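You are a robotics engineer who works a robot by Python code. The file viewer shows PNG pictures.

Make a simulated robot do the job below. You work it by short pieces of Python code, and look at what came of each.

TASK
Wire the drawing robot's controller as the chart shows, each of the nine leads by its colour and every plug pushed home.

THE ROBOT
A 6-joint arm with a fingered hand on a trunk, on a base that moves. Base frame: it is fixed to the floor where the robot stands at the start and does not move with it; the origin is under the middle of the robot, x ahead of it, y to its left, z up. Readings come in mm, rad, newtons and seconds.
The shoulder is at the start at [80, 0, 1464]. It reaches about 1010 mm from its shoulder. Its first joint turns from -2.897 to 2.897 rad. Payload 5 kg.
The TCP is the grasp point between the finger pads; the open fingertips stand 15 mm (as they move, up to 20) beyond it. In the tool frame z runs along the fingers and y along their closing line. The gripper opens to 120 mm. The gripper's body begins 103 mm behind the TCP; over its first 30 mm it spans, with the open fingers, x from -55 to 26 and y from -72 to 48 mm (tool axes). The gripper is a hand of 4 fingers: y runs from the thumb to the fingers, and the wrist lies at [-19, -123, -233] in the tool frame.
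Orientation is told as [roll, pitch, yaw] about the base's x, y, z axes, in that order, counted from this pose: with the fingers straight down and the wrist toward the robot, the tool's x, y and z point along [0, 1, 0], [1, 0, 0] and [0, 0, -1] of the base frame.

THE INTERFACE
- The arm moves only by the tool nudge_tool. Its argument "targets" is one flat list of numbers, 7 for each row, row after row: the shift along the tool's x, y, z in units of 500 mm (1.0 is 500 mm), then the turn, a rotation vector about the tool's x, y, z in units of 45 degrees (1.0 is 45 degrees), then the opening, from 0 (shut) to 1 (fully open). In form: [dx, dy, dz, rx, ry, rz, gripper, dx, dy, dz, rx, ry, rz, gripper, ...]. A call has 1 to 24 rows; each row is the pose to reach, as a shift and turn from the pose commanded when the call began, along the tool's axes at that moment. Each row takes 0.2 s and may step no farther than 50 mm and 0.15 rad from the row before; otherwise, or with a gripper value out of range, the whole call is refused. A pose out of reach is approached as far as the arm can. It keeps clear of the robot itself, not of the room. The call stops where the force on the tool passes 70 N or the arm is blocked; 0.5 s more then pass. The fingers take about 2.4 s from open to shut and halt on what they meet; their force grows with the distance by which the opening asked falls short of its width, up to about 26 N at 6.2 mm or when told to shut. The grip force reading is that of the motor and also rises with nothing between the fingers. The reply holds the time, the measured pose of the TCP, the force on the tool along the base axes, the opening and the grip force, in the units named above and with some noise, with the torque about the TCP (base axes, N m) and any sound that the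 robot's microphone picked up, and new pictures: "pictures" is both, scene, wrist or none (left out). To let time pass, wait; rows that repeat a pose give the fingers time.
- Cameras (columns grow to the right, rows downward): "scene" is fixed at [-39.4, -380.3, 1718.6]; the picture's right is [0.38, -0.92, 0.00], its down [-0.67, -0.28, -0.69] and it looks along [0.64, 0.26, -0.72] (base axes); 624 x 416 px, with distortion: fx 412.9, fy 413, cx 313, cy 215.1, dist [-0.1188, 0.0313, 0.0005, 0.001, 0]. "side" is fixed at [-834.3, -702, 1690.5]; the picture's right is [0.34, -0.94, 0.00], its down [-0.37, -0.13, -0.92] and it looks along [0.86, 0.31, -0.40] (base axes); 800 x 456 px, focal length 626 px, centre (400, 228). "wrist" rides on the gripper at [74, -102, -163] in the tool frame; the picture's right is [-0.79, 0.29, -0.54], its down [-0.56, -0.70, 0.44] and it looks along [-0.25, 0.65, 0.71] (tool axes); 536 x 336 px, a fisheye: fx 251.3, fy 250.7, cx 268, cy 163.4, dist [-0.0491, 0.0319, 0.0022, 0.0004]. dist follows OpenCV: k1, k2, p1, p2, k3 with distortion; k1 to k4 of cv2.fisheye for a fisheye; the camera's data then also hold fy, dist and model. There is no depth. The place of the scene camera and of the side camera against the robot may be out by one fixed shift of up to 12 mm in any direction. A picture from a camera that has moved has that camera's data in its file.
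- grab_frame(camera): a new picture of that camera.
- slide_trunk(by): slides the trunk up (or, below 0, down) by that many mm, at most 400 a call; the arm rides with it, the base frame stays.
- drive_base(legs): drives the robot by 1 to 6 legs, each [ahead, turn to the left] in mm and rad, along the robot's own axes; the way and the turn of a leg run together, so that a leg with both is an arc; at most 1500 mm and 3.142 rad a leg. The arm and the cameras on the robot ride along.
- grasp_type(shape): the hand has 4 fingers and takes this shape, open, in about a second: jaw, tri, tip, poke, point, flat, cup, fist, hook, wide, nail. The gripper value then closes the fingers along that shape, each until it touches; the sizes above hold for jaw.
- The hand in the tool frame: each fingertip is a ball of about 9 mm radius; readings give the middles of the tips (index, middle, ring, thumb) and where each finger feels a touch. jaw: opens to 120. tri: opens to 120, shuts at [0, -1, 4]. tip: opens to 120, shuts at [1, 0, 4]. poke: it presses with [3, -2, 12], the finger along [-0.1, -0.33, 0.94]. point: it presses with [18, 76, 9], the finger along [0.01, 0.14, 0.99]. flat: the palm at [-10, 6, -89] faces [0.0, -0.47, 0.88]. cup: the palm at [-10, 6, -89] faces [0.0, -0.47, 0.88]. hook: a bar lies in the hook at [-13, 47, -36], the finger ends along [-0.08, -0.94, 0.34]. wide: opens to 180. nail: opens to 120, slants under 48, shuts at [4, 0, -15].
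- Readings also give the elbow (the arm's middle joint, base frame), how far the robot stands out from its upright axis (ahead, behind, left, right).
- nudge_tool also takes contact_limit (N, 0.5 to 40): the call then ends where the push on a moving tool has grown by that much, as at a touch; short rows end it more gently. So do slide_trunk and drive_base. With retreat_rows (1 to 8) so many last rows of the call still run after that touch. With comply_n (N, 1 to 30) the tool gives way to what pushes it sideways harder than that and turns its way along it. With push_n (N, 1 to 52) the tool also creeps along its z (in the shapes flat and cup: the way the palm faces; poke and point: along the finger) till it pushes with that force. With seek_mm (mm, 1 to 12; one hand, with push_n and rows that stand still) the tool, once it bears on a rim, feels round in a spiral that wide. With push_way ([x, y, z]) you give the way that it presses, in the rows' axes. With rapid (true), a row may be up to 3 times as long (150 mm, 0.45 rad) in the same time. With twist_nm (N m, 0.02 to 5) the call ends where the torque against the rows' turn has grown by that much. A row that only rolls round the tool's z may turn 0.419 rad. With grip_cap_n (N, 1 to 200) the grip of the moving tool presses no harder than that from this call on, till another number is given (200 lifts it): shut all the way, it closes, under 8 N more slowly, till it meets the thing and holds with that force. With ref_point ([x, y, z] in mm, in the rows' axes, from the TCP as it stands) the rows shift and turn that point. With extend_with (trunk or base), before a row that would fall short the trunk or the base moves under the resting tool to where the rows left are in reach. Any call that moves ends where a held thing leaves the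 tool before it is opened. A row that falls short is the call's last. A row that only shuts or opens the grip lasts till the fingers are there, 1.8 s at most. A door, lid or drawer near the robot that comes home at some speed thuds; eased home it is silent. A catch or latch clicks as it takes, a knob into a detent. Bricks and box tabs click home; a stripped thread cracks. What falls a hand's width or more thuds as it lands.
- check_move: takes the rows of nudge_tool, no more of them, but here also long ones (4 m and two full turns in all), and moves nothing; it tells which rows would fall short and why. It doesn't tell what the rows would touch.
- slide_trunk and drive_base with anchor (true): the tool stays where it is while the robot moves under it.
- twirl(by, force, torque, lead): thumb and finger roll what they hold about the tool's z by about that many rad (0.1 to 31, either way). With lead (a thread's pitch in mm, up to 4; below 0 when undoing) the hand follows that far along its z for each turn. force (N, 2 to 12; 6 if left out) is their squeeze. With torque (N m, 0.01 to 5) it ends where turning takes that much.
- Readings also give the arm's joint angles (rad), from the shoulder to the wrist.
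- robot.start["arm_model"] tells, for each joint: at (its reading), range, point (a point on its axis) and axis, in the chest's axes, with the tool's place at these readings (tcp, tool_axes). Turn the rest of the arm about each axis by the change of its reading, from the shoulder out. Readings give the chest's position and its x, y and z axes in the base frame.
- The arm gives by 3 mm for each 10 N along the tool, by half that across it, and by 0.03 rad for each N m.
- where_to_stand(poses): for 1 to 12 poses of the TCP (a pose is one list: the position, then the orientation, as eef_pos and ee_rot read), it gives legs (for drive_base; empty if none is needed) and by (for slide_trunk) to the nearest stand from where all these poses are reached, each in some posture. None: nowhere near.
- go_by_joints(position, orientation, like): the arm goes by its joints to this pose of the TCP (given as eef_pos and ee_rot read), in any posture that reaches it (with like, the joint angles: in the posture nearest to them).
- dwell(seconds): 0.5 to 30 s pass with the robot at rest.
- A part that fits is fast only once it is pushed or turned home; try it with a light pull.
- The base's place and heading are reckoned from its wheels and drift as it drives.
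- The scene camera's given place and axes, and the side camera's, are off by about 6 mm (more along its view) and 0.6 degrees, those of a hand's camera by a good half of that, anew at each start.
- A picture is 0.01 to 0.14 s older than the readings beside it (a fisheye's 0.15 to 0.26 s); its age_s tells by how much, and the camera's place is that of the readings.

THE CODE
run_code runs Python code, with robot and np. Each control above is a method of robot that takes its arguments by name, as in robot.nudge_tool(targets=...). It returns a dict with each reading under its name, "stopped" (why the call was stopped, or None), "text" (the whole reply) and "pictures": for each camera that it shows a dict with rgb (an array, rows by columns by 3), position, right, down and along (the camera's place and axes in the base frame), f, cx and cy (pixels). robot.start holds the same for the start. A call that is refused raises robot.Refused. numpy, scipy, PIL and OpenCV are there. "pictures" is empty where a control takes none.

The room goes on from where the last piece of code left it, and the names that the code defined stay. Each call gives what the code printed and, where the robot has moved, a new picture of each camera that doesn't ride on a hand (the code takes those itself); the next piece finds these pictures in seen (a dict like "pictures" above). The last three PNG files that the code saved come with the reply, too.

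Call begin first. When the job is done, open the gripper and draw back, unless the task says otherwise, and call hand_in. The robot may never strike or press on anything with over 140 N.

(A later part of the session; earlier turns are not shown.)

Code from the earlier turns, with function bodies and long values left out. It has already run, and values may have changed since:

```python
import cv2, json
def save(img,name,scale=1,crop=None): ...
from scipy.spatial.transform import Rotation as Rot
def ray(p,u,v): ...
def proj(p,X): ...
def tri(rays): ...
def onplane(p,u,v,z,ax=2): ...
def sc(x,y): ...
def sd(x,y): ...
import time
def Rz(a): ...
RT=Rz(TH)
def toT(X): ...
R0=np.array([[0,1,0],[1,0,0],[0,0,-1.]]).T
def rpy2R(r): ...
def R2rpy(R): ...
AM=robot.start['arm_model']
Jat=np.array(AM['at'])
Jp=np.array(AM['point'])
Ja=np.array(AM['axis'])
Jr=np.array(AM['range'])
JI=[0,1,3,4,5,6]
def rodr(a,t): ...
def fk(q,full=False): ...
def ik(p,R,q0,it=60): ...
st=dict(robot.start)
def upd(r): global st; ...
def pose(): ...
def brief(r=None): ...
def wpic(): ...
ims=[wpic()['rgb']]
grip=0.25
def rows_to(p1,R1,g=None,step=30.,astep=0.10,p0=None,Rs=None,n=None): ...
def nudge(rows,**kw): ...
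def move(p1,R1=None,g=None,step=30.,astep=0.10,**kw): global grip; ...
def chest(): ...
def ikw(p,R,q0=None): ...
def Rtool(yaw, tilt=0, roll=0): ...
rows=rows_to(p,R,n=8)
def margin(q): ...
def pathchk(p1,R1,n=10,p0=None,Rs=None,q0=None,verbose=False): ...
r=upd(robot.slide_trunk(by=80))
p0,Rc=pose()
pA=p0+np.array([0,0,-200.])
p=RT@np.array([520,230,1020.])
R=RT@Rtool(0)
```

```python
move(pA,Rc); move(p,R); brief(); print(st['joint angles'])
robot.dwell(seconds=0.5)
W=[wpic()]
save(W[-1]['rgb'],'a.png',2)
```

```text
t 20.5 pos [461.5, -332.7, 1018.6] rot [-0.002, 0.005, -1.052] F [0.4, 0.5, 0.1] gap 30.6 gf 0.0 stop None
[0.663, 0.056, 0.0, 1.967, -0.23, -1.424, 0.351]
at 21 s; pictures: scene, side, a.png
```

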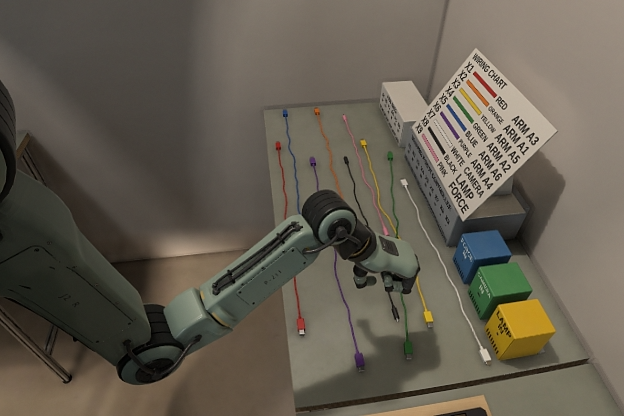

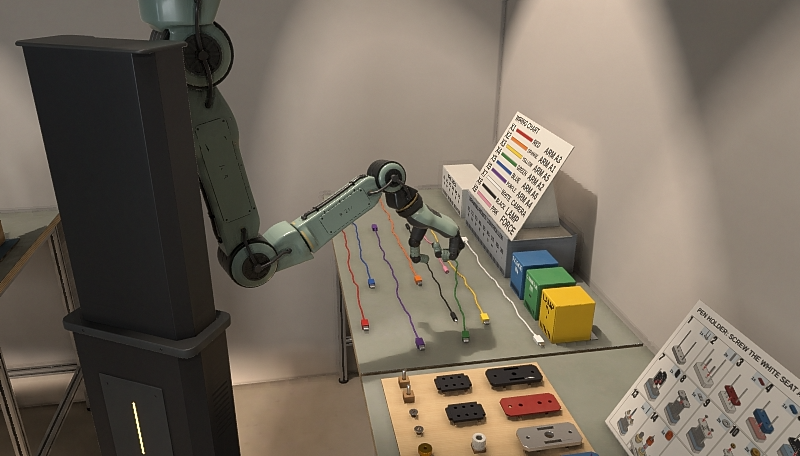

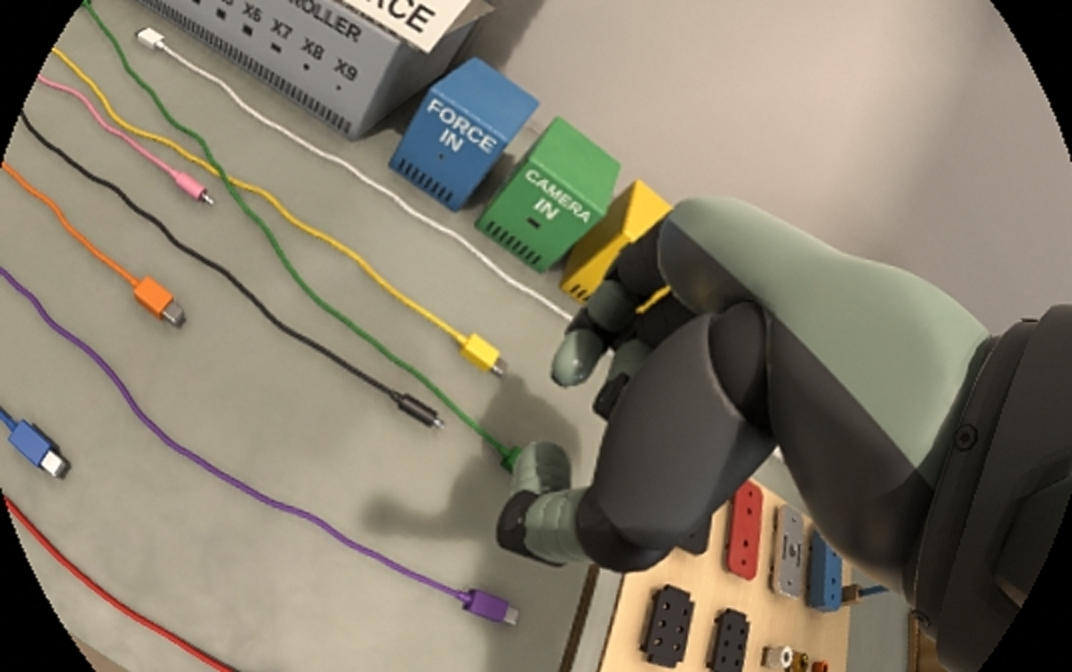

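```python
WR=RT.copy(); Wt=np.zeros(3)   # table->base
def toB(X): return np.asarray(X,float)@WR.T+Wt
def toT(X): return (np.asarray(X,float)-Wt)@WR
def camT(p):
    q=dict(p); q['position']=toT(p['position'])
    for k in('right','down','along'): q[k]=np.array(p[k])@WR
    return q
def poseT(): p,R=pose(); return toT(p),WR.T@R
def moveT(p,R=None,**kw): return move(toB(p),None if R is None else WR@R,**kw)
def chkT(p,R,**kw): return pathchk(toB(p),WR@R,**kw)
def wT(n=1,wait=0.5):
    if wait: upd(robot.dwell(seconds=wait))
    ps=[wpic() for i in range(n)]
    q=camT(ps[0])
    if n>1:
        q['rgb']=np.mean([x['rgb'].astype(float) for x in ps],0).round().astype(np.uint8)
        q['position']=toT(np.mean([x['position'] for x in ps],0))
        M=np.mean([[x['right'],x['down'],x['along']] for x in ps],0); U,_,V=np.linalg.svd(M); M=U@V@WR
        q['right'],q['down'],q['along']=M
    q['pose']=poseT(); q['tips']=np.array(st['fingertips'])
    return q
def warp(c,X,interp=cv2.INTER_CUBIC):
    uv=proj(c,X).astype(np.float32); return cv2.remap(c['rgb'],uv[...,0],uv[...,1],interp)
def planeview(c,o,ex,ey,w,h,s):
    i,j=np.meshgrid((np.arange(int(w*s))+.5)/s-w/2,(np.arange(int(h*s))+.5)/s-h/2)
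    return warp(c,np.array(o,float)+i[...,None]*np.array(ex,float)+j[...,None]*np.array(ey,float))
def top(c,x,y,z,w=80,h=80,s=5): return planeview(c,[x,y,z],[0,-1,0],[-1,0,0],w,h,s)
def face(c,x,y,z,w=80,h=80,s=5): return planeview(c,[x,y,z],[0,-1,0],[0,0,-1],w,h,s)
def look(c,X,w=80,h=80,s=5):
    d=np.array(X,float)-c['position']; d/=np.linalg.norm(d); ex=np.cross(d,[0,0,1.]); ex/=np.linalg.norm(ex); ey=np.cross(d,ex)
    return planeview(c,X,ex,ey,w,h,s)
W=[camT(W[0])]
for p in ([500,100,900.],[600,150,900.],[600,330,920.]):
    print(chkT(p,Rtool(0))); moveT(p,Rtool(0)); W.append(wT(2))
save(np.hstack([W[1]['rgb'],W[2]['rgb']]),'a.png',1.3)
save(np.hstack([look(W[1],[462,140,855]),look(W[2],[576,150,855]),look(W[2],[648,225,855])]),'b.png')
save(W[3]['rgb'],'c.png',2)
```

```text
(array([ 1.01, -0.11,  0.  ,  1.78, -0.02, -1.03,  0.04]), np.float64(0.0), 0.61, np.float64(0.04))
(array([ 0.9 ,  0.15,  0.  ,  1.49, -0.1 , -1.01,  0.16]), np.float64(0.0), 0.81, np.float64(0.03))
(array([ 0.54,  0.3 ,  0.  ,  1.35, -0.33, -1.09,  0.58]), np.float64(0.0), 0.92, np.float64(0.05))
at 28 s; pictures: scene, side, a.png, b.png, c.png
```

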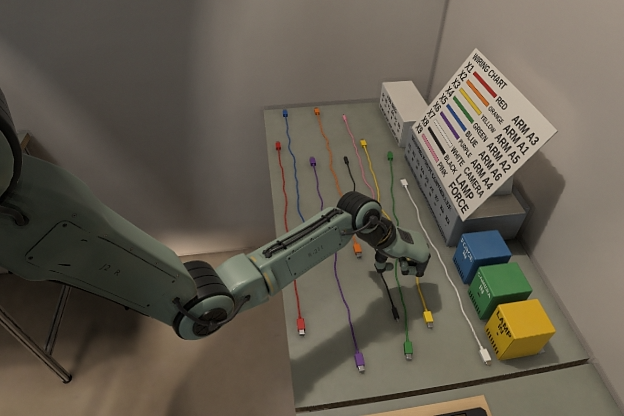

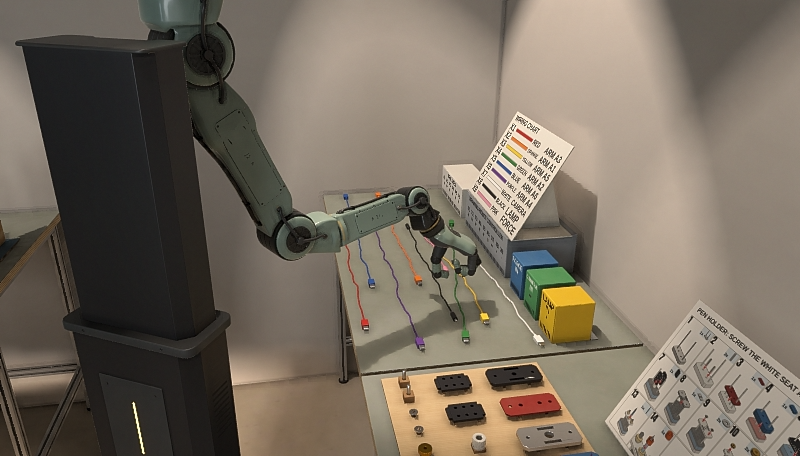

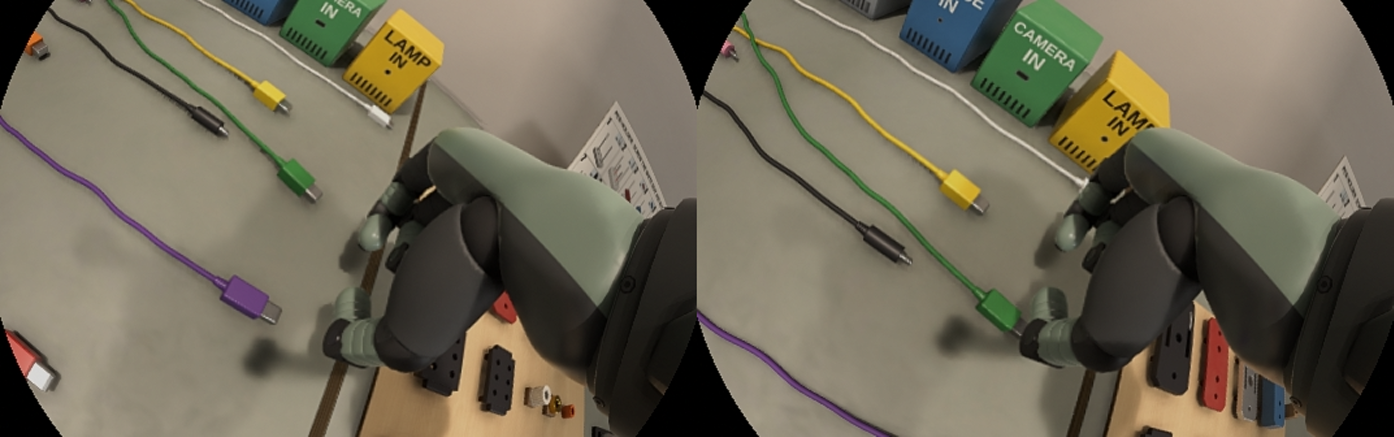

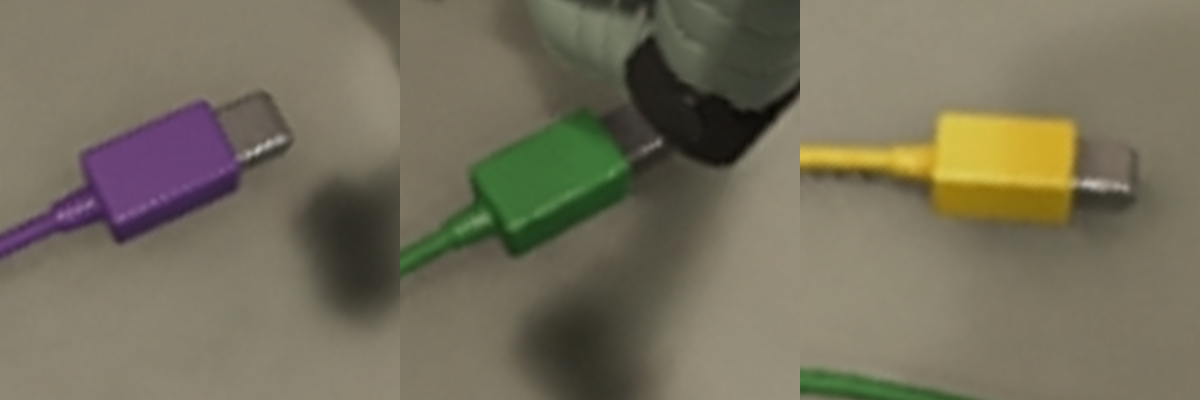

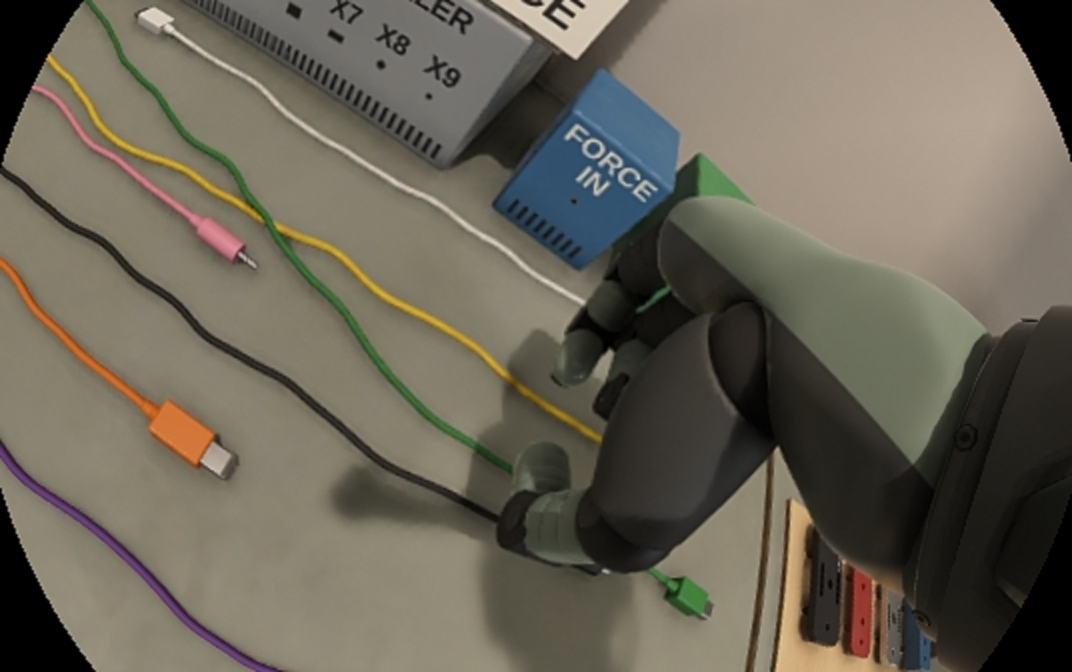

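```python
print(st['stands out'])
p=np.array([450,330,1000.]); print(chkT(p,Rtool(30))); moveT(p,Rtool(30))
p=np.array([250,420,1020.]); print(chkT(p,Rtool(130))); moveT(p,Rtool(130))
p=np.array([50,480,1000.]); R=Rtool(205); print(chkT(p,R,verbose=True))
```

```text
[636.0, 296.0, 338.0, 418.0]
(array([ 0.51, -0.01,  0.  ,  1.99, -0.  , -1.33,  0.01]), np.float64(0.0), 0.58, np.float64(0.08))
(array([ 0.32,  0.11,  0.  ,  1.9 ,  0.69, -1.9 , -1.28]), np.float64(0.0), 0.1, np.float64(0.17))
[ 0.26  0.12  0.    1.88  0.7  -1.94 -1.34] 0.0 [ 102.01  128.6  1144.22] [ 333.56  356.75 1250.74]
[ 0.21  0.13  0.    1.86  0.71 -1.98 -1.4 ] 0.0 [ 102.2   135.76 1145.39] [ 321.64  376.96 1248.75]
[ 0.15  0.14  0.    1.84  0.71 -2.01 -1.47] 3.0 [ 101.97  143.83 1146.8 ] [ 307.82  398.09 1246.77]
[ 0.09  0.16  0.    1.81  0.71 -2.01 -1.53] 16.6 [ 101.27  152.84 1148.51] [ 292.11  419.86 1244.95]
[ 0.03  0.18  0.    1.78  0.71 -2.01 -1.59] 29.7 [  99.95  162.83 1150.57] [ 274.48  442.02 1243.36]
[-0.03  0.2   0.    1.75  0.7  -2.01 -1.66] 42.2 [  97.85  173.74 1153.04] [ 254.88  464.34 1241.97]
[-0.1   0.23  0.    1.71  0.69 -2.01 -1.72] 54.1 [  94.79  185.5  1155.96] [ 233.29  486.57 1240.76]
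[-0.16  0.25  0.    1.67  0.68 -2.01 -1.79] 65.3 [  90.63  198.01 1159.39] [ 209.68  508.48 1239.68]
[-0.23  0.28  0.    1.63  0.66 -2.01 -1.86] 75.8 [  85.21  211.12 1163.39] [ 184.1   529.81 1238.72]
[-0.29  0.31  0.    1.58  0.63 -2.01 -1.93] 85.3 [  78.43  224.67 1168.  ] [ 156.57  550.3  1237.82]
(array([-0.29,  0.31,  0.  ,  1.58,  0.63, -2.01, -1.93]), np.float64(85.3), 0.0, np.float64(0.07))
at 34 s; pictures: scene, side
```

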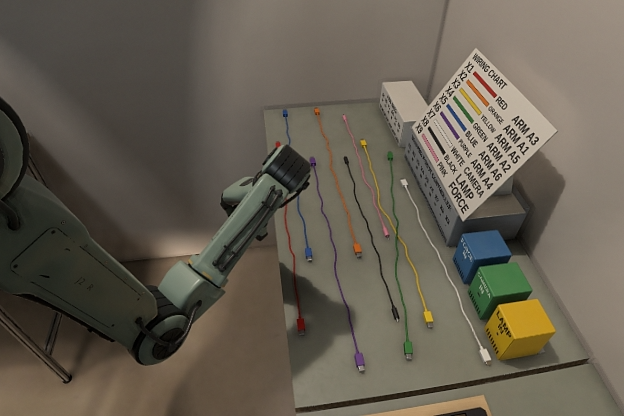

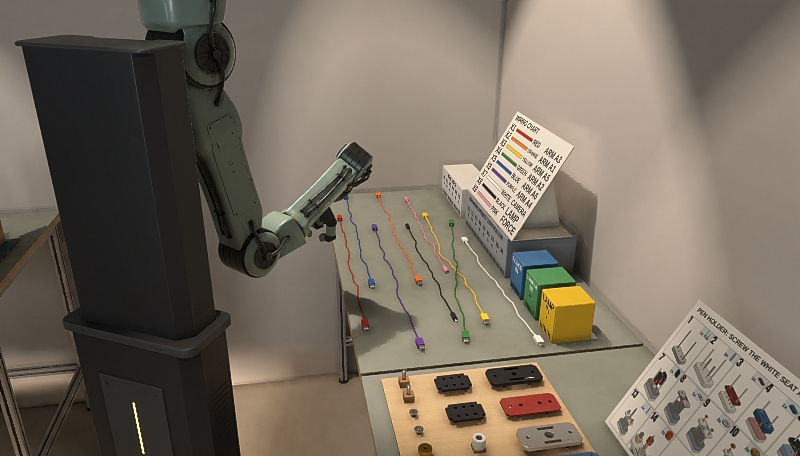

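```python
p=np.array([130,450,900.]); R=Rtool(160); print(chkT(p,R)); 
moveT([160,450,1000.],Rtool(130)); moveT(p,R)
p=np.array([30,450,850.]); R=Rtool(205); c=chkT(p,R); print(c)
if c[1]<1: moveT(p,R)
c=wT(); save(c['rgb'],'a.png',2); print(st['stands out'],st['joint angles'])
```

```text
(array([ 0.  ,  0.09,  0.  ,  1.57,  0.65, -1.75, -1.67]), np.float64(0.0), 0.12, np.float64(0.04))
(array([-0.33,  0.21,  0.  ,  1.26,  0.53, -1.86, -2.16]), np.float64(0.0), 0.15, np.float64(0.05))
[577.0, 296.0, 338.0, 338.0] [-0.323, 0.218, 0.0, 1.26, 0.525, -1.855, -2.162]
at 39 s; pictures: scene, side, a.png
```

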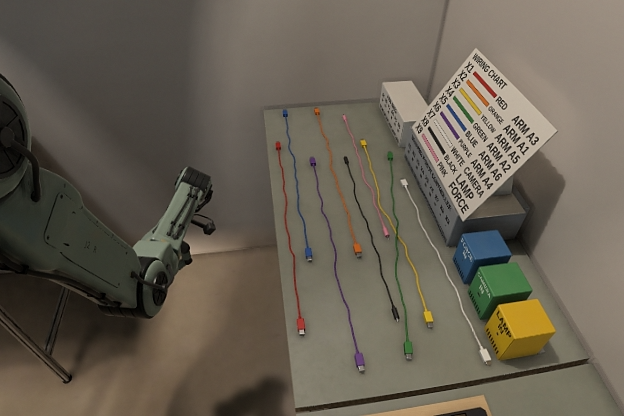

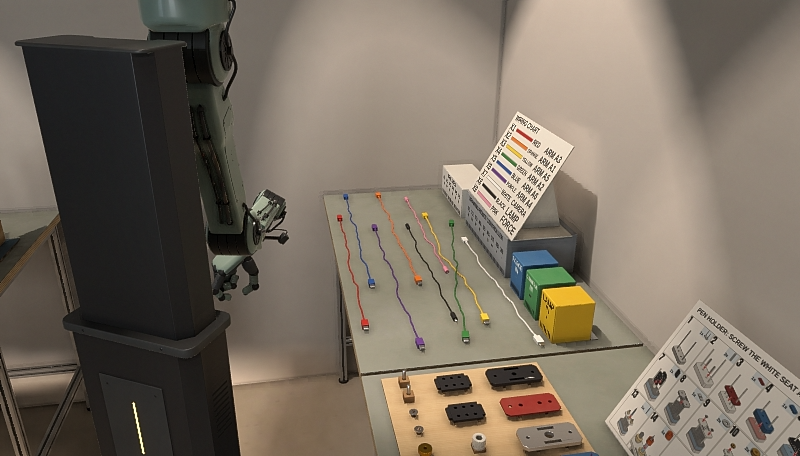

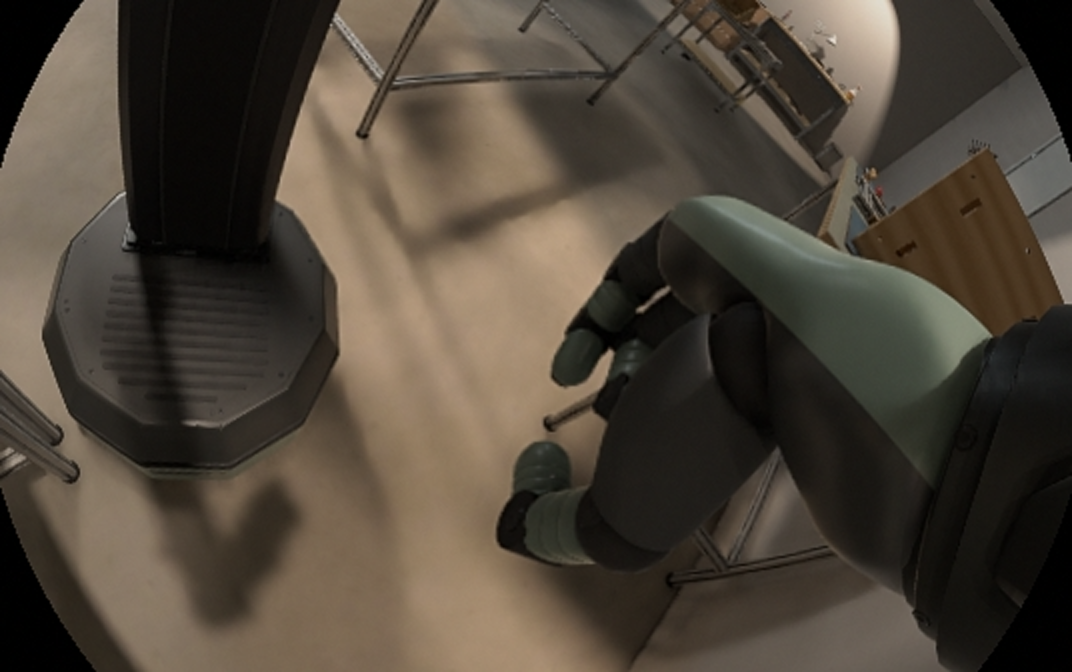

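```python
for n,(u,v,z) in dict(leg=(72,478,0),leg2=(58,440,0),legb=(549,426,0),legc=(673,582,0),legd=(363,135,0),b1=(150,468,60),b2=(230,467,60),b3=(305,425,60),b4=(340,352,60),b5=(75,415,60),b6=(44,335,60)).items():
    X=onplane(c,u/2,v/2,z); print(n,X,np.hypot(*X[:2]))
# analytic-ish multi-start IK in table frame for a given stand
def ikstand(p,R,bx,by,hd,cz,seeds=None):
    C=Rz(np.radians(hd)); c0=np.array([bx,by,cz]); pl=C.T@(np.array(p,float)-c0); Rl=C.T@R
    w=pl+Rl@np.array([-19,-123,-233.]); az=np.arctan2(w[1],w[0]-80)
    yw=np.arctan2(Rl[1,1],Rl[0,1])-az; yw=(yw+np.pi)%(2*np.pi)-np.pi
    best=None
    for q7 in (-yw,-yw*0.8+0.5):
        q,e=ik(pl,Rl,[-az,0.3,0,1.3,0.6*np.sin(yw),-1.4,np.clip(q7,-2.9,2.9)],25)
        if e<1: 
            P=fk(q,True)[2]; return q,margin(q),C@P[2]+c0
    return None
t0=time.time()
tests={'purR':([462,144,840],Rtool(180,15)),'grR':([576,156,840],Rtool(180,15)),'redR':([345,248,840],Rtool(180,15)),'whR':([746,115,840],Rtool(180,15)),'orR':([523,456,840],Rtool(180,15)),
'blL':([390,1125,840],Rtool(0,15)),'orL':([513,1137,840],Rtool(0,15)),'whL':([728,704,840],Rtool(0,15)),
'A1':([755,1110,885],Rtool(-90,15)),'A6':([755,910,885],Rtool(-90,15)),'X1':([755,790,885],Rtool(-90,15)),'X9':([755,470,885],Rtool(-90,15)),'LAMP':([755,140,885],Rtool(-90,15))}
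for bx,by in ((100,650),(180,650),(180,750),(180,550)):
    print(bx,by)
    for k,(p,R) in tests.items():
        print('  ',k,[ (lambda s:'  -- ' if s is None else '%5.2f'%s[1])(ikstand(p,R,bx,by,0,cz)) for cz in (1550,1500,1450,1400,1350,1300)])
print(time.time()-t0)
```

```text
leg [362.31 117.33   0.  ] 380.83723587786557
leg2 [356.32  38.11   0.  ] 358.35561240676253
legb [-654.82  596.54    0.  ] 885.8098568246593
legc [-663.54 1196.94    0.  ] 1368.5624000060295
legd [-723.27 -418.75   -0.  ] 835.7447517761562
b1 [202.   193.57  60.  ] 279.77056638482975
b2 [ 62.86 268.69  60.  ] 275.9499801534959
b3 [-113.68  275.76   60.  ] 298.2746910922583
b4 [-267.8   181.79   60.  ] 323.6784927760295
b5 [292.46  35.25  60.  ] 294.5787373823626
b6 [ 295.43 -144.79   60.  ] 328.99733471399793
100 650
   purR ['  -- ', ' 0.41', ' 0.24', ' 0.11', ' 0.00', '  -- ']
   grR ['  -- ', '  -- ', '  -- ', ' 0.29', ' 0.10', '  -- ']
   redR [' 0.32', ' 0.19', ' 0.08', '  -- ', '  -- ', '  -- ']
   whR ['  -- ', '  -- ', '  -- ', '  -- ', '  -- ', '  -- ']
   orR [' 0.04', '  -- ', '  -- ', '  -- ', '  -- ', '  -- ']
   blL [' 0.89', ' 0.77', ' 0.65', ' 0.53', ' 0.41', ' 0.28']
   orL [' 1.08', ' 0.94', ' 0.81', ' 0.68', ' 0.56', ' 0.43']
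   whL [' 1.22', ' 1.07', ' 0.93', ' 0.79', ' 0.65', ' 0.51']
   A1 ['  -- ', '  -- ', '  -- ', '  -- ', '  -- ', '  -- ']
   A6 ['  -- ', ' 0.44', ' 0.27', ' 0.15', ' 0.04', '  -- ']
   X1 [' 0.51', ' 0.37', ' 0.25', ' 0.14', ' 0.04', '  -- ']
   X9 [' 0.79', ' 0.66', ' 0.55', ' 0.43', ' 0.32', ' 0.22']
   LAMP ['  -- ', ' 0.47', ' 0.78', ' 0.90', ' 0.78', ' 0.66']
180 650
   purR [' 0.51', ' 0.35', ' 0.22', ' 0.10', ' 0.00', '  -- ']
   grR ['  -- ', ' 0.38', ' 0.25', ' 0.11', '  -- ', '  -- ']
   redR [' 0.39', ' 0.27', ' 0.16', ' 0.05', '  -- ', '  -- ']
   whR ['  -- ', '  -- ', '  -- ', '  -- ', '  -- ', '  -- ']
   orR [' 0.02', '  -- ', '  -- ', '  -- ', '  -- ', '  -- ']
   blL [' 0.77', ' 0.65', ' 0.53', ' 0.41', ' 0.30', ' 0.18']
   orL [' 0.96', ' 0.83', ' 0.71', ' 0.58', ' 0.46', ' 0.34']
   whL [' 1.06', ' 0.89', ' 0.74', ' 0.61', ' 0.50', ' 0.39']
   A1 ['  -- ', '  -- ', '  -- ', '  -- ', '  -- ', ' 0.05']
   A6 [' 0.37', ' 0.22', ' 0.09', '  -- ', '  -- ', '  -- ']
   X1 [' 0.36', ' 0.23', ' 0.12', ' 0.02', '  -- ', '  -- ']
   X9 [' 0.74', ' 0.62', ' 0.50', ' 0.38', ' 0.27', ' 0.15']
   LAMP [' 0.74', ' 0.98', ' 0.94', ' 0.80', ' 0.68', ' 0.56']
180 750
   purR ['  -- ', '  -- ', ' 0.45', ' 0.30', ' 0.18', ' 0.08']
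   grR ['  -- ', '  -- ', '  -- ', '  -- ', ' 0.26', ' 0.12']
   redR [' 0.52', ' 0.39', ' 0.27', ' 0.16', ' 0.06', '  -- ']
   whR ['  -- ', '  -- ', '  -- ', '  -- ', '  -- ', '  -- ']
   orR [' 0.15', ' 0.01', '  -- ', '  -- ', '  -- ', '  -- ']
   blL [' 0.76', ' 0.65', ' 0.53', ' 0.41', ' 0.29', ' 0.16']
   orL [' 0.98', ' 0.86', ' 0.71', ' 0.58', ' 0.47', ' 0.33']
   whL [' 1.07', ' 0.94', ' 0.80', ' 0.67', ' 0.54', ' 0.40']
   A1 ['  -- ', ' 0.28', ' 0.19', ' 0.05', '  -- ', '  -- ']
   A6 [' 0.35', ' 0.22', ' 0.11', ' 0.01', '  -- ', '  -- ']
   X1 [' 0.44', ' 0.32', ' 0.21', ' 0.11', ' 0.00', '  -- ']
   X9 [' 0.88', ' 0.76', ' 0.63', ' 0.51', ' 0.39', ' 0.27']
   LAMP ['  -- ', '  -- ', ' 0.68', ' 0.88', ' 0.87', ' 0.75']
180 550
   purR [' 0.31', ' 0.18', ' 0.06', '  -- ', '  -- ', '  -- ']
   grR [' 0.31', ' 0.18', ' 0.05', '  -- ', '  -- ', '  -- ']
   redR [' 0.28', ' 0.16', ' 0.04', '  -- ', '  -- ', '  -- ']
   whR ['  -- ', '  -- ', '  -- ', '  -- ', '  -- ', ' 0.07']
   orR ['  -- ', '  -- ', '  -- ', '  -- ', '  -- ', '  -- ']
   blL [' 0.85', ' 0.71', ' 0.59', ' 0.47', ' 0.36', ' 0.26']
   orL [' 0.77', ' 0.89', ' 0.76', ' 0.64', ' 0.52', ' 0.41']
   whL [' 1.08', ' 0.91', ' 0.76', ' 0.63', ' 0.51', ' 0.41']
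   A1 ['  -- ', '  -- ', '  -- ', '  -- ', '  -- ', '  -- ']
   A6 ['  -- ', ' 0.28', ' 0.19', ' 0.05', '  -- ', '  -- ']
   X1 [' 0.35', ' 0.21', ' 0.09', '  -- ', '  -- ', '  -- ']
   X9 [' 0.59', ' 0.48', ' 0.36', ' 0.25', ' 0.14', ' 0.03']
   LAMP [' 1.07', ' 0.93', ' 0.79', ' 0.67', ' 0.54', ' 0.42']
7.222600221633911
at 39 s; pictures: none, as the robot has not moved
```

```python
moveT([130,450,900.],Rtool(160)); moveT([160,450,1020.],Rtool(120)); 
p=[430,200,1050.]; print(chkT(p,Rtool(20))); moveT(p,Rtool(20))
p=[480,-20,1070.]; print(chkT(p,Rtool(-10))); moveT(p,Rtool(-10))
print(st['stands out'],st['joint angles'])
r=upd(robot.drive_base(legs=[[-100,0],[0,np.radians(30.3)]])); print(r['text'])
```

```text
(array([ 0.8 , -0.14,  0.  ,  2.27,  0.06, -1.49, -0.09]), np.float64(0.0), 0.26, np.float64(0.12))
(array([ 1.31, -0.02,  0.  ,  2.22,  0.06, -1.55, -0.08]), np.float64(0.0), 0.27, np.float64(0.06))
[296.0, 296.0, 338.0, 494.0] [1.311, -0.024, 0.0, 2.22, 0.056, -1.557, -0.077]
time_s: 52.3
eef_pos: [310.5, -248.4, 1068.8]
ee_rot: [0.0, 0.0, -0.678]
contact_force: [-0.4, 0.1, 0.2]
torque: [-0.02, -0.03, 0.03]
finger_gap: 30.6
gripper_force: 0.0
shape: nail
fingertips: [[3.5, 23.4, -14.7], [-10.8, -3.5, -55.4], [-32.0, -8.4, -66.3], [2.2, -26.1, -16.5]]
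joint angles: [1.311, -0.028, 0.0, 2.222, 0.058, -1.55, -0.077]
elbow: [-12.9, 21.7, 1137.0]
trunk travel left (down, up): [-823.0, 17.0]
robot x, y, heading: [-100.3, -0.3, 0.541]
stands out: [296.0, 296.0, 338.0, 495.0]
chest position: [-99.2, -1.4, 1542.8]
chest axes: [[0.8584, 0.513, -0.0001], [-0.513, 0.8584, 0.0004], [0.0003, -0.0003, 1.0]]
at 52 s; pictures: scene, side
```

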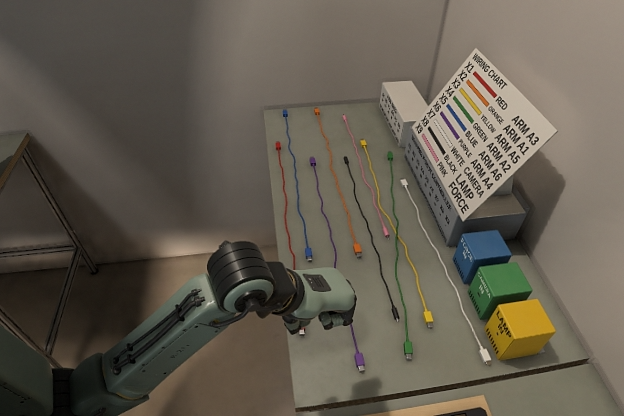

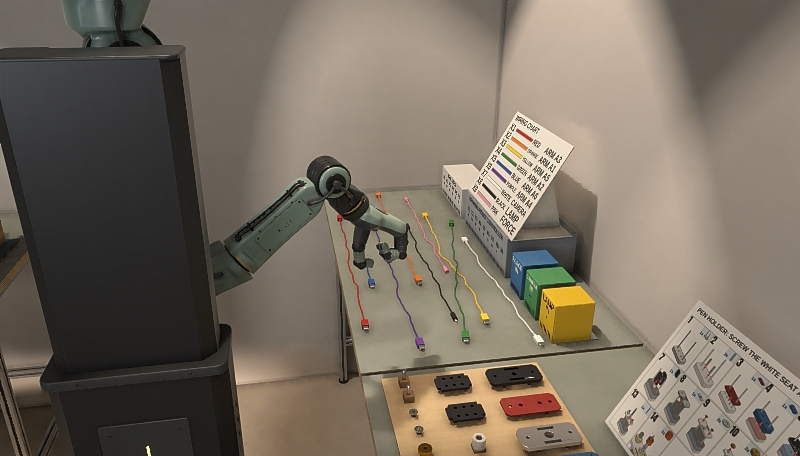

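```python
def baseT():
    x,y,h=st['robot x, y, heading']; p=toT([x,y,0]); return p[0],p[1],np.degrees(h)-np.degrees(np.arctan2(WR[1,0],WR[0,0]))
print(baseT())
r=upd(robot.drive_base(legs=[[820,0]])); print(r['stopped'],baseT(),poseT()[0])
r=upd(robot.drive_base(legs=[[0,-np.radians(baseT()[2])]])); print(r['stopped'],baseT(),poseT()[0])
```

```text
(np.float64(-50.345102003464405), np.float64(-86.7499320130037), np.float64(90.69701671657754))
None (np.float64(-52.36613222104388), np.float64(739.0820578232219), np.float64(89.09273489021123)) [ 374.11  956.75 1070.2 ]
None (np.float64(-57.22880570633834), np.float64(733.931872722139), np.float64(-0.002202252631782642)) [ 170.65  317.01 1070.3 ]
at 62 s; pictures: scene, side
```

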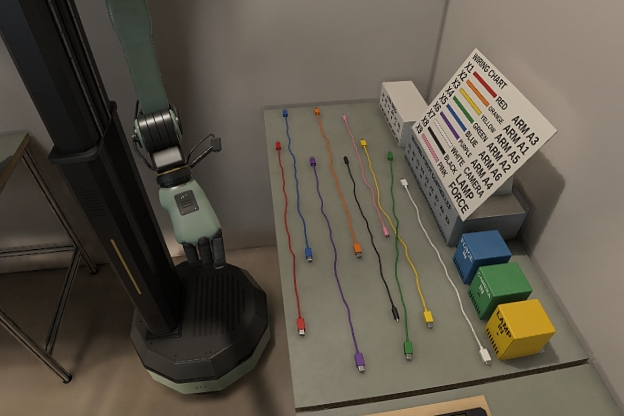

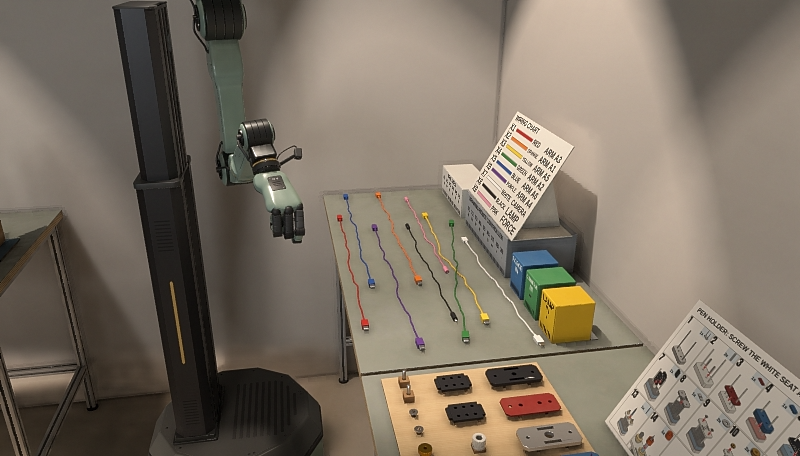

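```python
r=upd(robot.drive_base(legs=[[205,0]])); print(r['stopped'],baseT(),poseT()[0])
p=[600,500,1000.]; print(chkT(p,Rtool(-20))); moveT(p,Rtool(-20))
V=[]
for p,R in (([620,560,950.],Rtool(-20,0,25)),([620,780,950.],Rtool(-20,0,25)),([620,950,950.],Rtool(-20,0,25))):
    k=chkT(p,R); print(k)
    if k[1]<1: moveT(p,R); V.append(wT(2))
print(V[0]['position'],V[0]['along'])
save(np.hstack([V[0]['rgb'],V[1]['rgb']]),'a.png',1.4); save(V[2]['rgb'],'b.png',2)
```

```text
None (np.float64(157.1528052472752), np.float64(741.8524083690178), np.float64(0.22698086542055051)) [ 378.21  317.22 1068.3 ]
(array([ 0.72, -0.09,  0.  ,  2.07,  0.23, -1.37, -0.35]), np.float64(0.0), 0.34, np.float64(0.06))
(array([ 0.48,  0.11,  0.  ,  1.78,  0.03, -1.68, -0.12]), np.float64(0.0), 0.33, np.float64(0.04))
(array([-0.07, -0.  ,  0.  ,  1.91, -0.09, -1.72,  0.4 ]), np.float64(0.0), 0.29, np.float64(0.06))
(array([-0.48,  0.12,  0.  ,  1.77, -0.16, -1.74,  0.8 ]), np.float64(0.0), 0.26, np.float64(0.05))
[ 623.75  639.1  1141.9 ] [ 0.19 -0.34 -0.92]
at 73 s; pictures: scene, side, a.png, b.png
```

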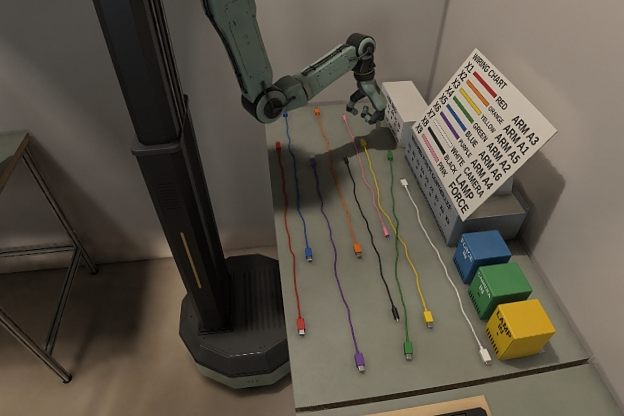

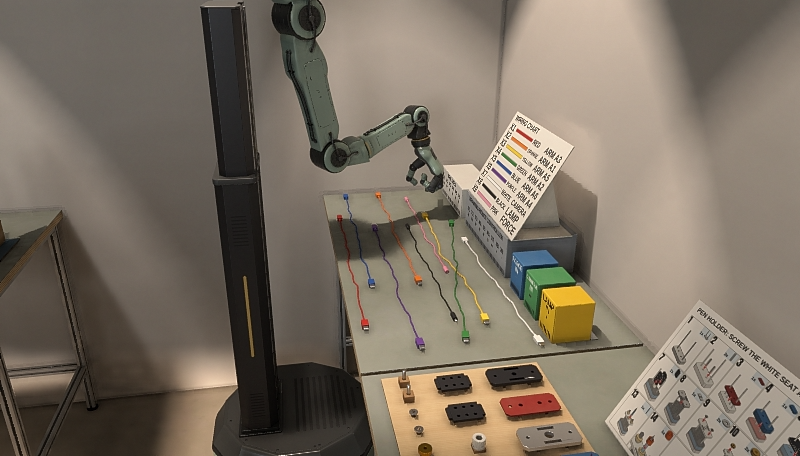

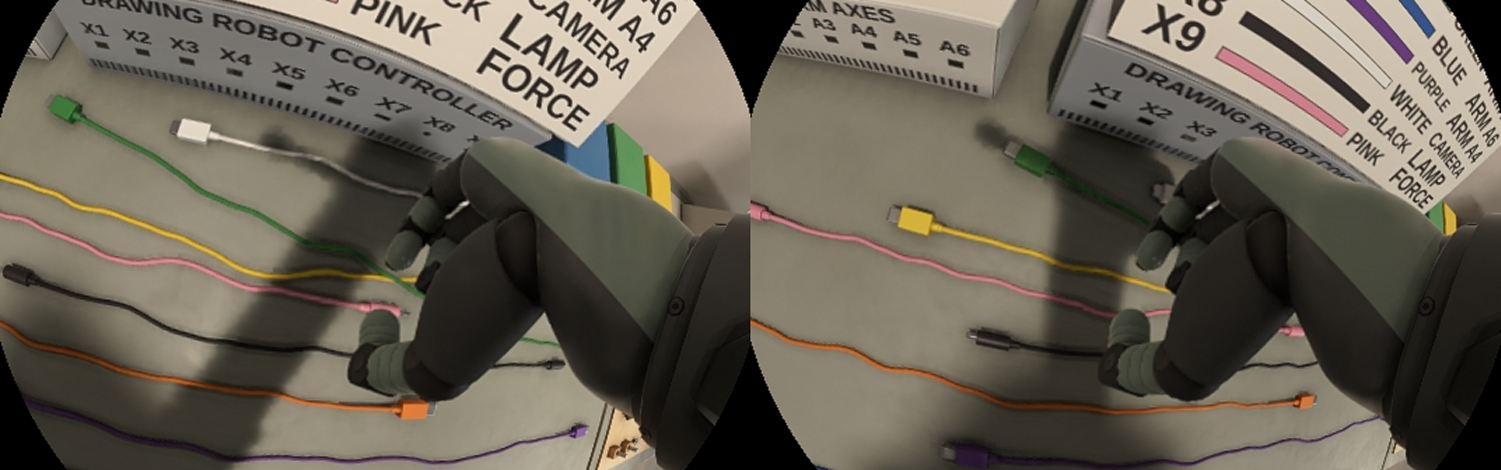

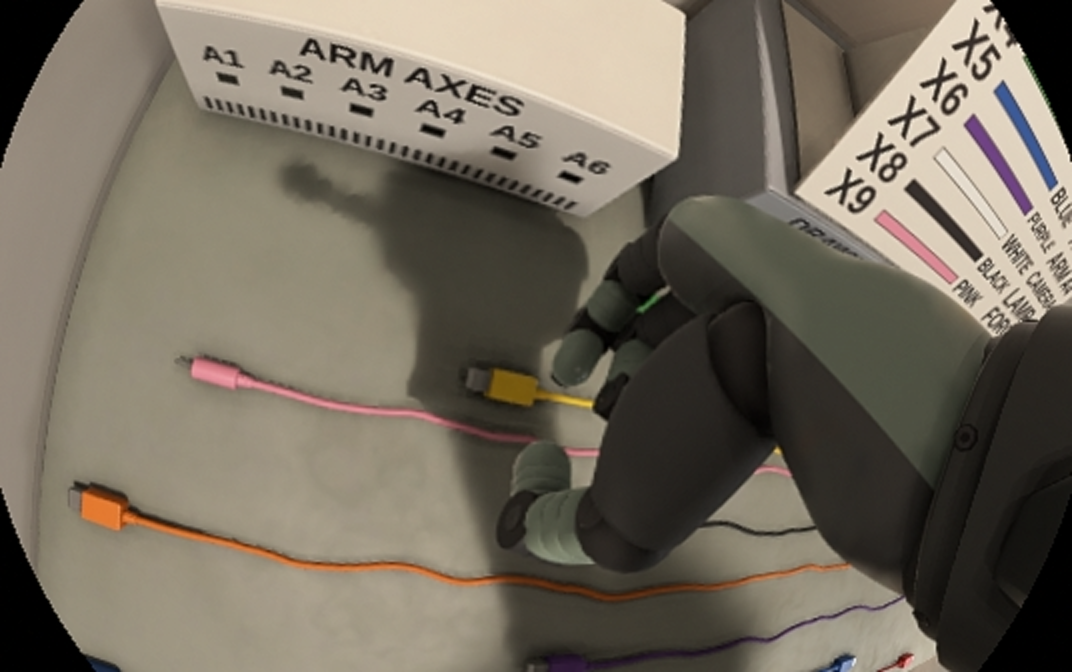

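```python
def elbowT(q):
    c,C=chest(); P=fk(q,True)[2]; return toT(C@P[2]+c),toT(C@P[4]+c)
def trygo(p,R,minm=0.02,**kw):
    p=np.array(p,float); k=chkT(p,R); e,w=elbowT(k[0])
    if k[1]>1 or e[2]<950 or w[1]>1160: print('SKIP',p,k,e,w); return False
    moveT(p,R,**kw); return not st['stopped']
L=[([680,960,915.],Rtool(-10,0,-25)),([680,860,915.],Rtool(-10,0,-25)),([690,880,915.],Rtool(-45,0,-10)),([700,760,915.],Rtool(-80,25,0)),([680,720,915.],Rtool(-10,0,-25)),([680,620,915.],Rtool(-10,0,-25)),([690,600,915.],Rtool(-45,10,-10)),([700,520,915.],Rtool(-80,25,0)),([680,500,915.],Rtool(-10,0,-25)),([680,400,915.],Rtool(-10,0,-25)),([690,300,915.],Rtool(-45,10,-10)),([680,250,915.],Rtool(-10,0,-25)),([680,130,915.],Rtool(-10,0,-25)),([690,110,915.],Rtool(-60,20,-10))]
for p,R in L:
    if trygo(p,R): V.append(wT(3))
print(len(V))
ims=[cv2.resize(v['rgb'],None,fx=.7,fy=.7,interpolation=cv2.INTER_AREA) for v in V[3:]]
while len(ims)%4: ims.append(ims[0]*0)
save(np.vstack([np.hstack(ims[i:i+4]) for i in range(0,len(ims),4)]),'a.png')
```

```text
SKIP [680. 130. 915.] (array([ 1.19,  0.7 ,  0.  ,  0.51,  1.17, -0.85, -1.62]), np.float64(37.6), 0.27, np.float64(0.21)) [ 341.14  469.07 1256.86] [ 456.76  186.54 1102.48]
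SKIP [690. 110. 915.] (array([ 1.06,  0.85,  0.  ,  0.21,  0.86, -0.32, -0.58]), np.float64(3.2), 0.17, np.float64(0.21)) [ 394.09  450.13 1304.76] [ 530.93  208.12 1105.44]
15
at 100 s; pictures: scene, side, a.png
```

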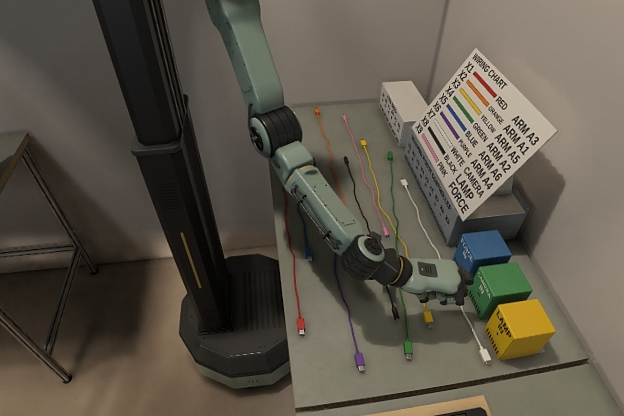

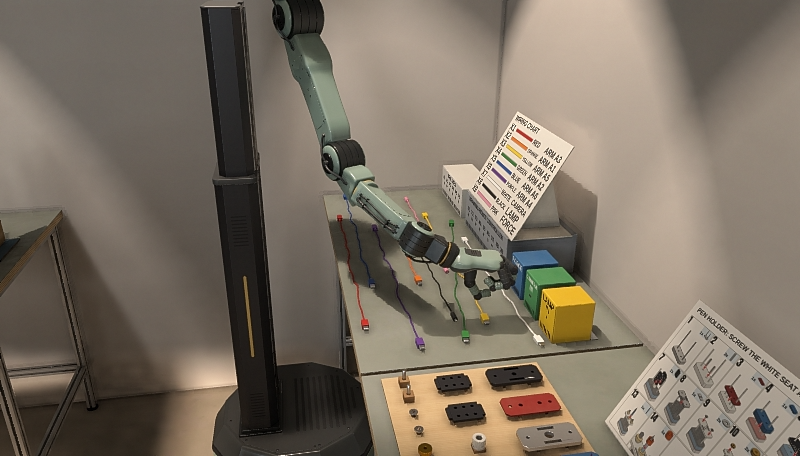

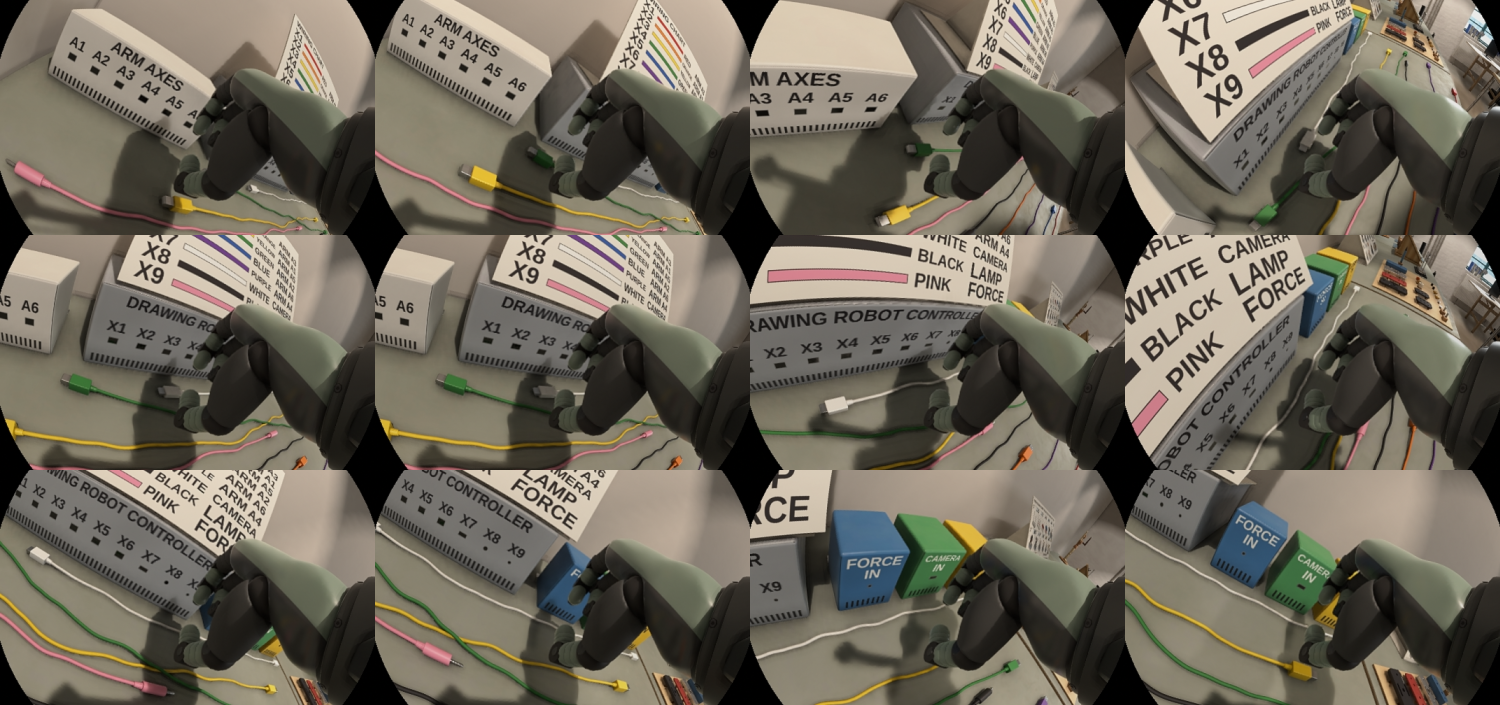

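```python
for v,(p,R) in zip(V[3:],L):
    print(p,v['pose'][0],np.degrees(Rot.from_matrix(R.T@v['pose'][1]).as_rotvec()))
print(st['text'])
save(np.vstack([face(v,772,830,900,700,120,1.6) for v in V[3:11]]),'a.png')
```

```text
[680, 960, 915.0] [682.75 957.89 913.  ] [ 0.42 -0.59  0.28]
[680, 860, 915.0] [677.48 863.44 916.8 ] [-0.44  0.19  0.08]
[690, 880, 915.0] [691.57 877.45 914.  ] [-0.08 -0.16 -0.42]
[700, 760, 915.0] [699.51 758.84 914.5 ] [ 0.32 -0.08  0.13]
[680, 720, 915.0] [684.93 731.11 915.4 ] [ 1.64  1.55 18.25]
[680, 620, 915.0] [685.06 731.14 915.4 ] [ 1.64  1.55 18.25]
[690, 600, 915.0] [689.89 599.07 915.4 ] [-0.22 -0.06 -0.1 ]
[700, 520, 915.0] [701.56 521.13 916.5 ] [-0.12 -0.08  0.12]
[680, 500, 915.0] [680.67 500.45 915.1 ] [-0.27  0.09 -0.18]
[680, 400, 915.0] [680.36 399.63 913.5 ] [ 0.19  0.14 -0.18]
[690, 300, 915.0] [689.   301.23 915.4 ] [-0.   -0.    0.29]
[680, 250, 915.0] [679.27 251.09 915.4 ] [0.02 0.05 0.03]
time_s: 100.4
eef_pos: [559.5, -459.8, 915.4]
ee_rot: [0.001, -0.436, -1.217]
contact_force: [-0.3, -0.5, -0.3]
mean force: [0.1, -0.33, 0.01]
torque: [0.02, 0.0, 0.01]
finger_gap: 30.6
gripper_force: 0.1
shape: nail
fingertips: [[3.5, 23.4, -14.7], [-10.8, -3.5, -55.4], [-32.0, -8.4, -66.3], [2.2, -26.1, -16.5]]
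joint angles: [1.107, 0.436, 0.0, 0.899, 1.131, -0.897, -1.484]
elbow: [643.6, 2.8, 1192.0]
trunk travel left (down, up): [-823.0, 17.0]
robot x, y, heading: [719.7, 238.7, -1.038]
stands out: [579.0, 296.0, 338.0, 545.0]
chest position: [714.5, 243.0, 1542.9]
chest axes: [[0.5075, -0.8617, -0.0001], [0.8617, 0.5075, 0.0001], [-0.0001, -0.0001, 1.0]]
at 100 s; pictures: a.png
```

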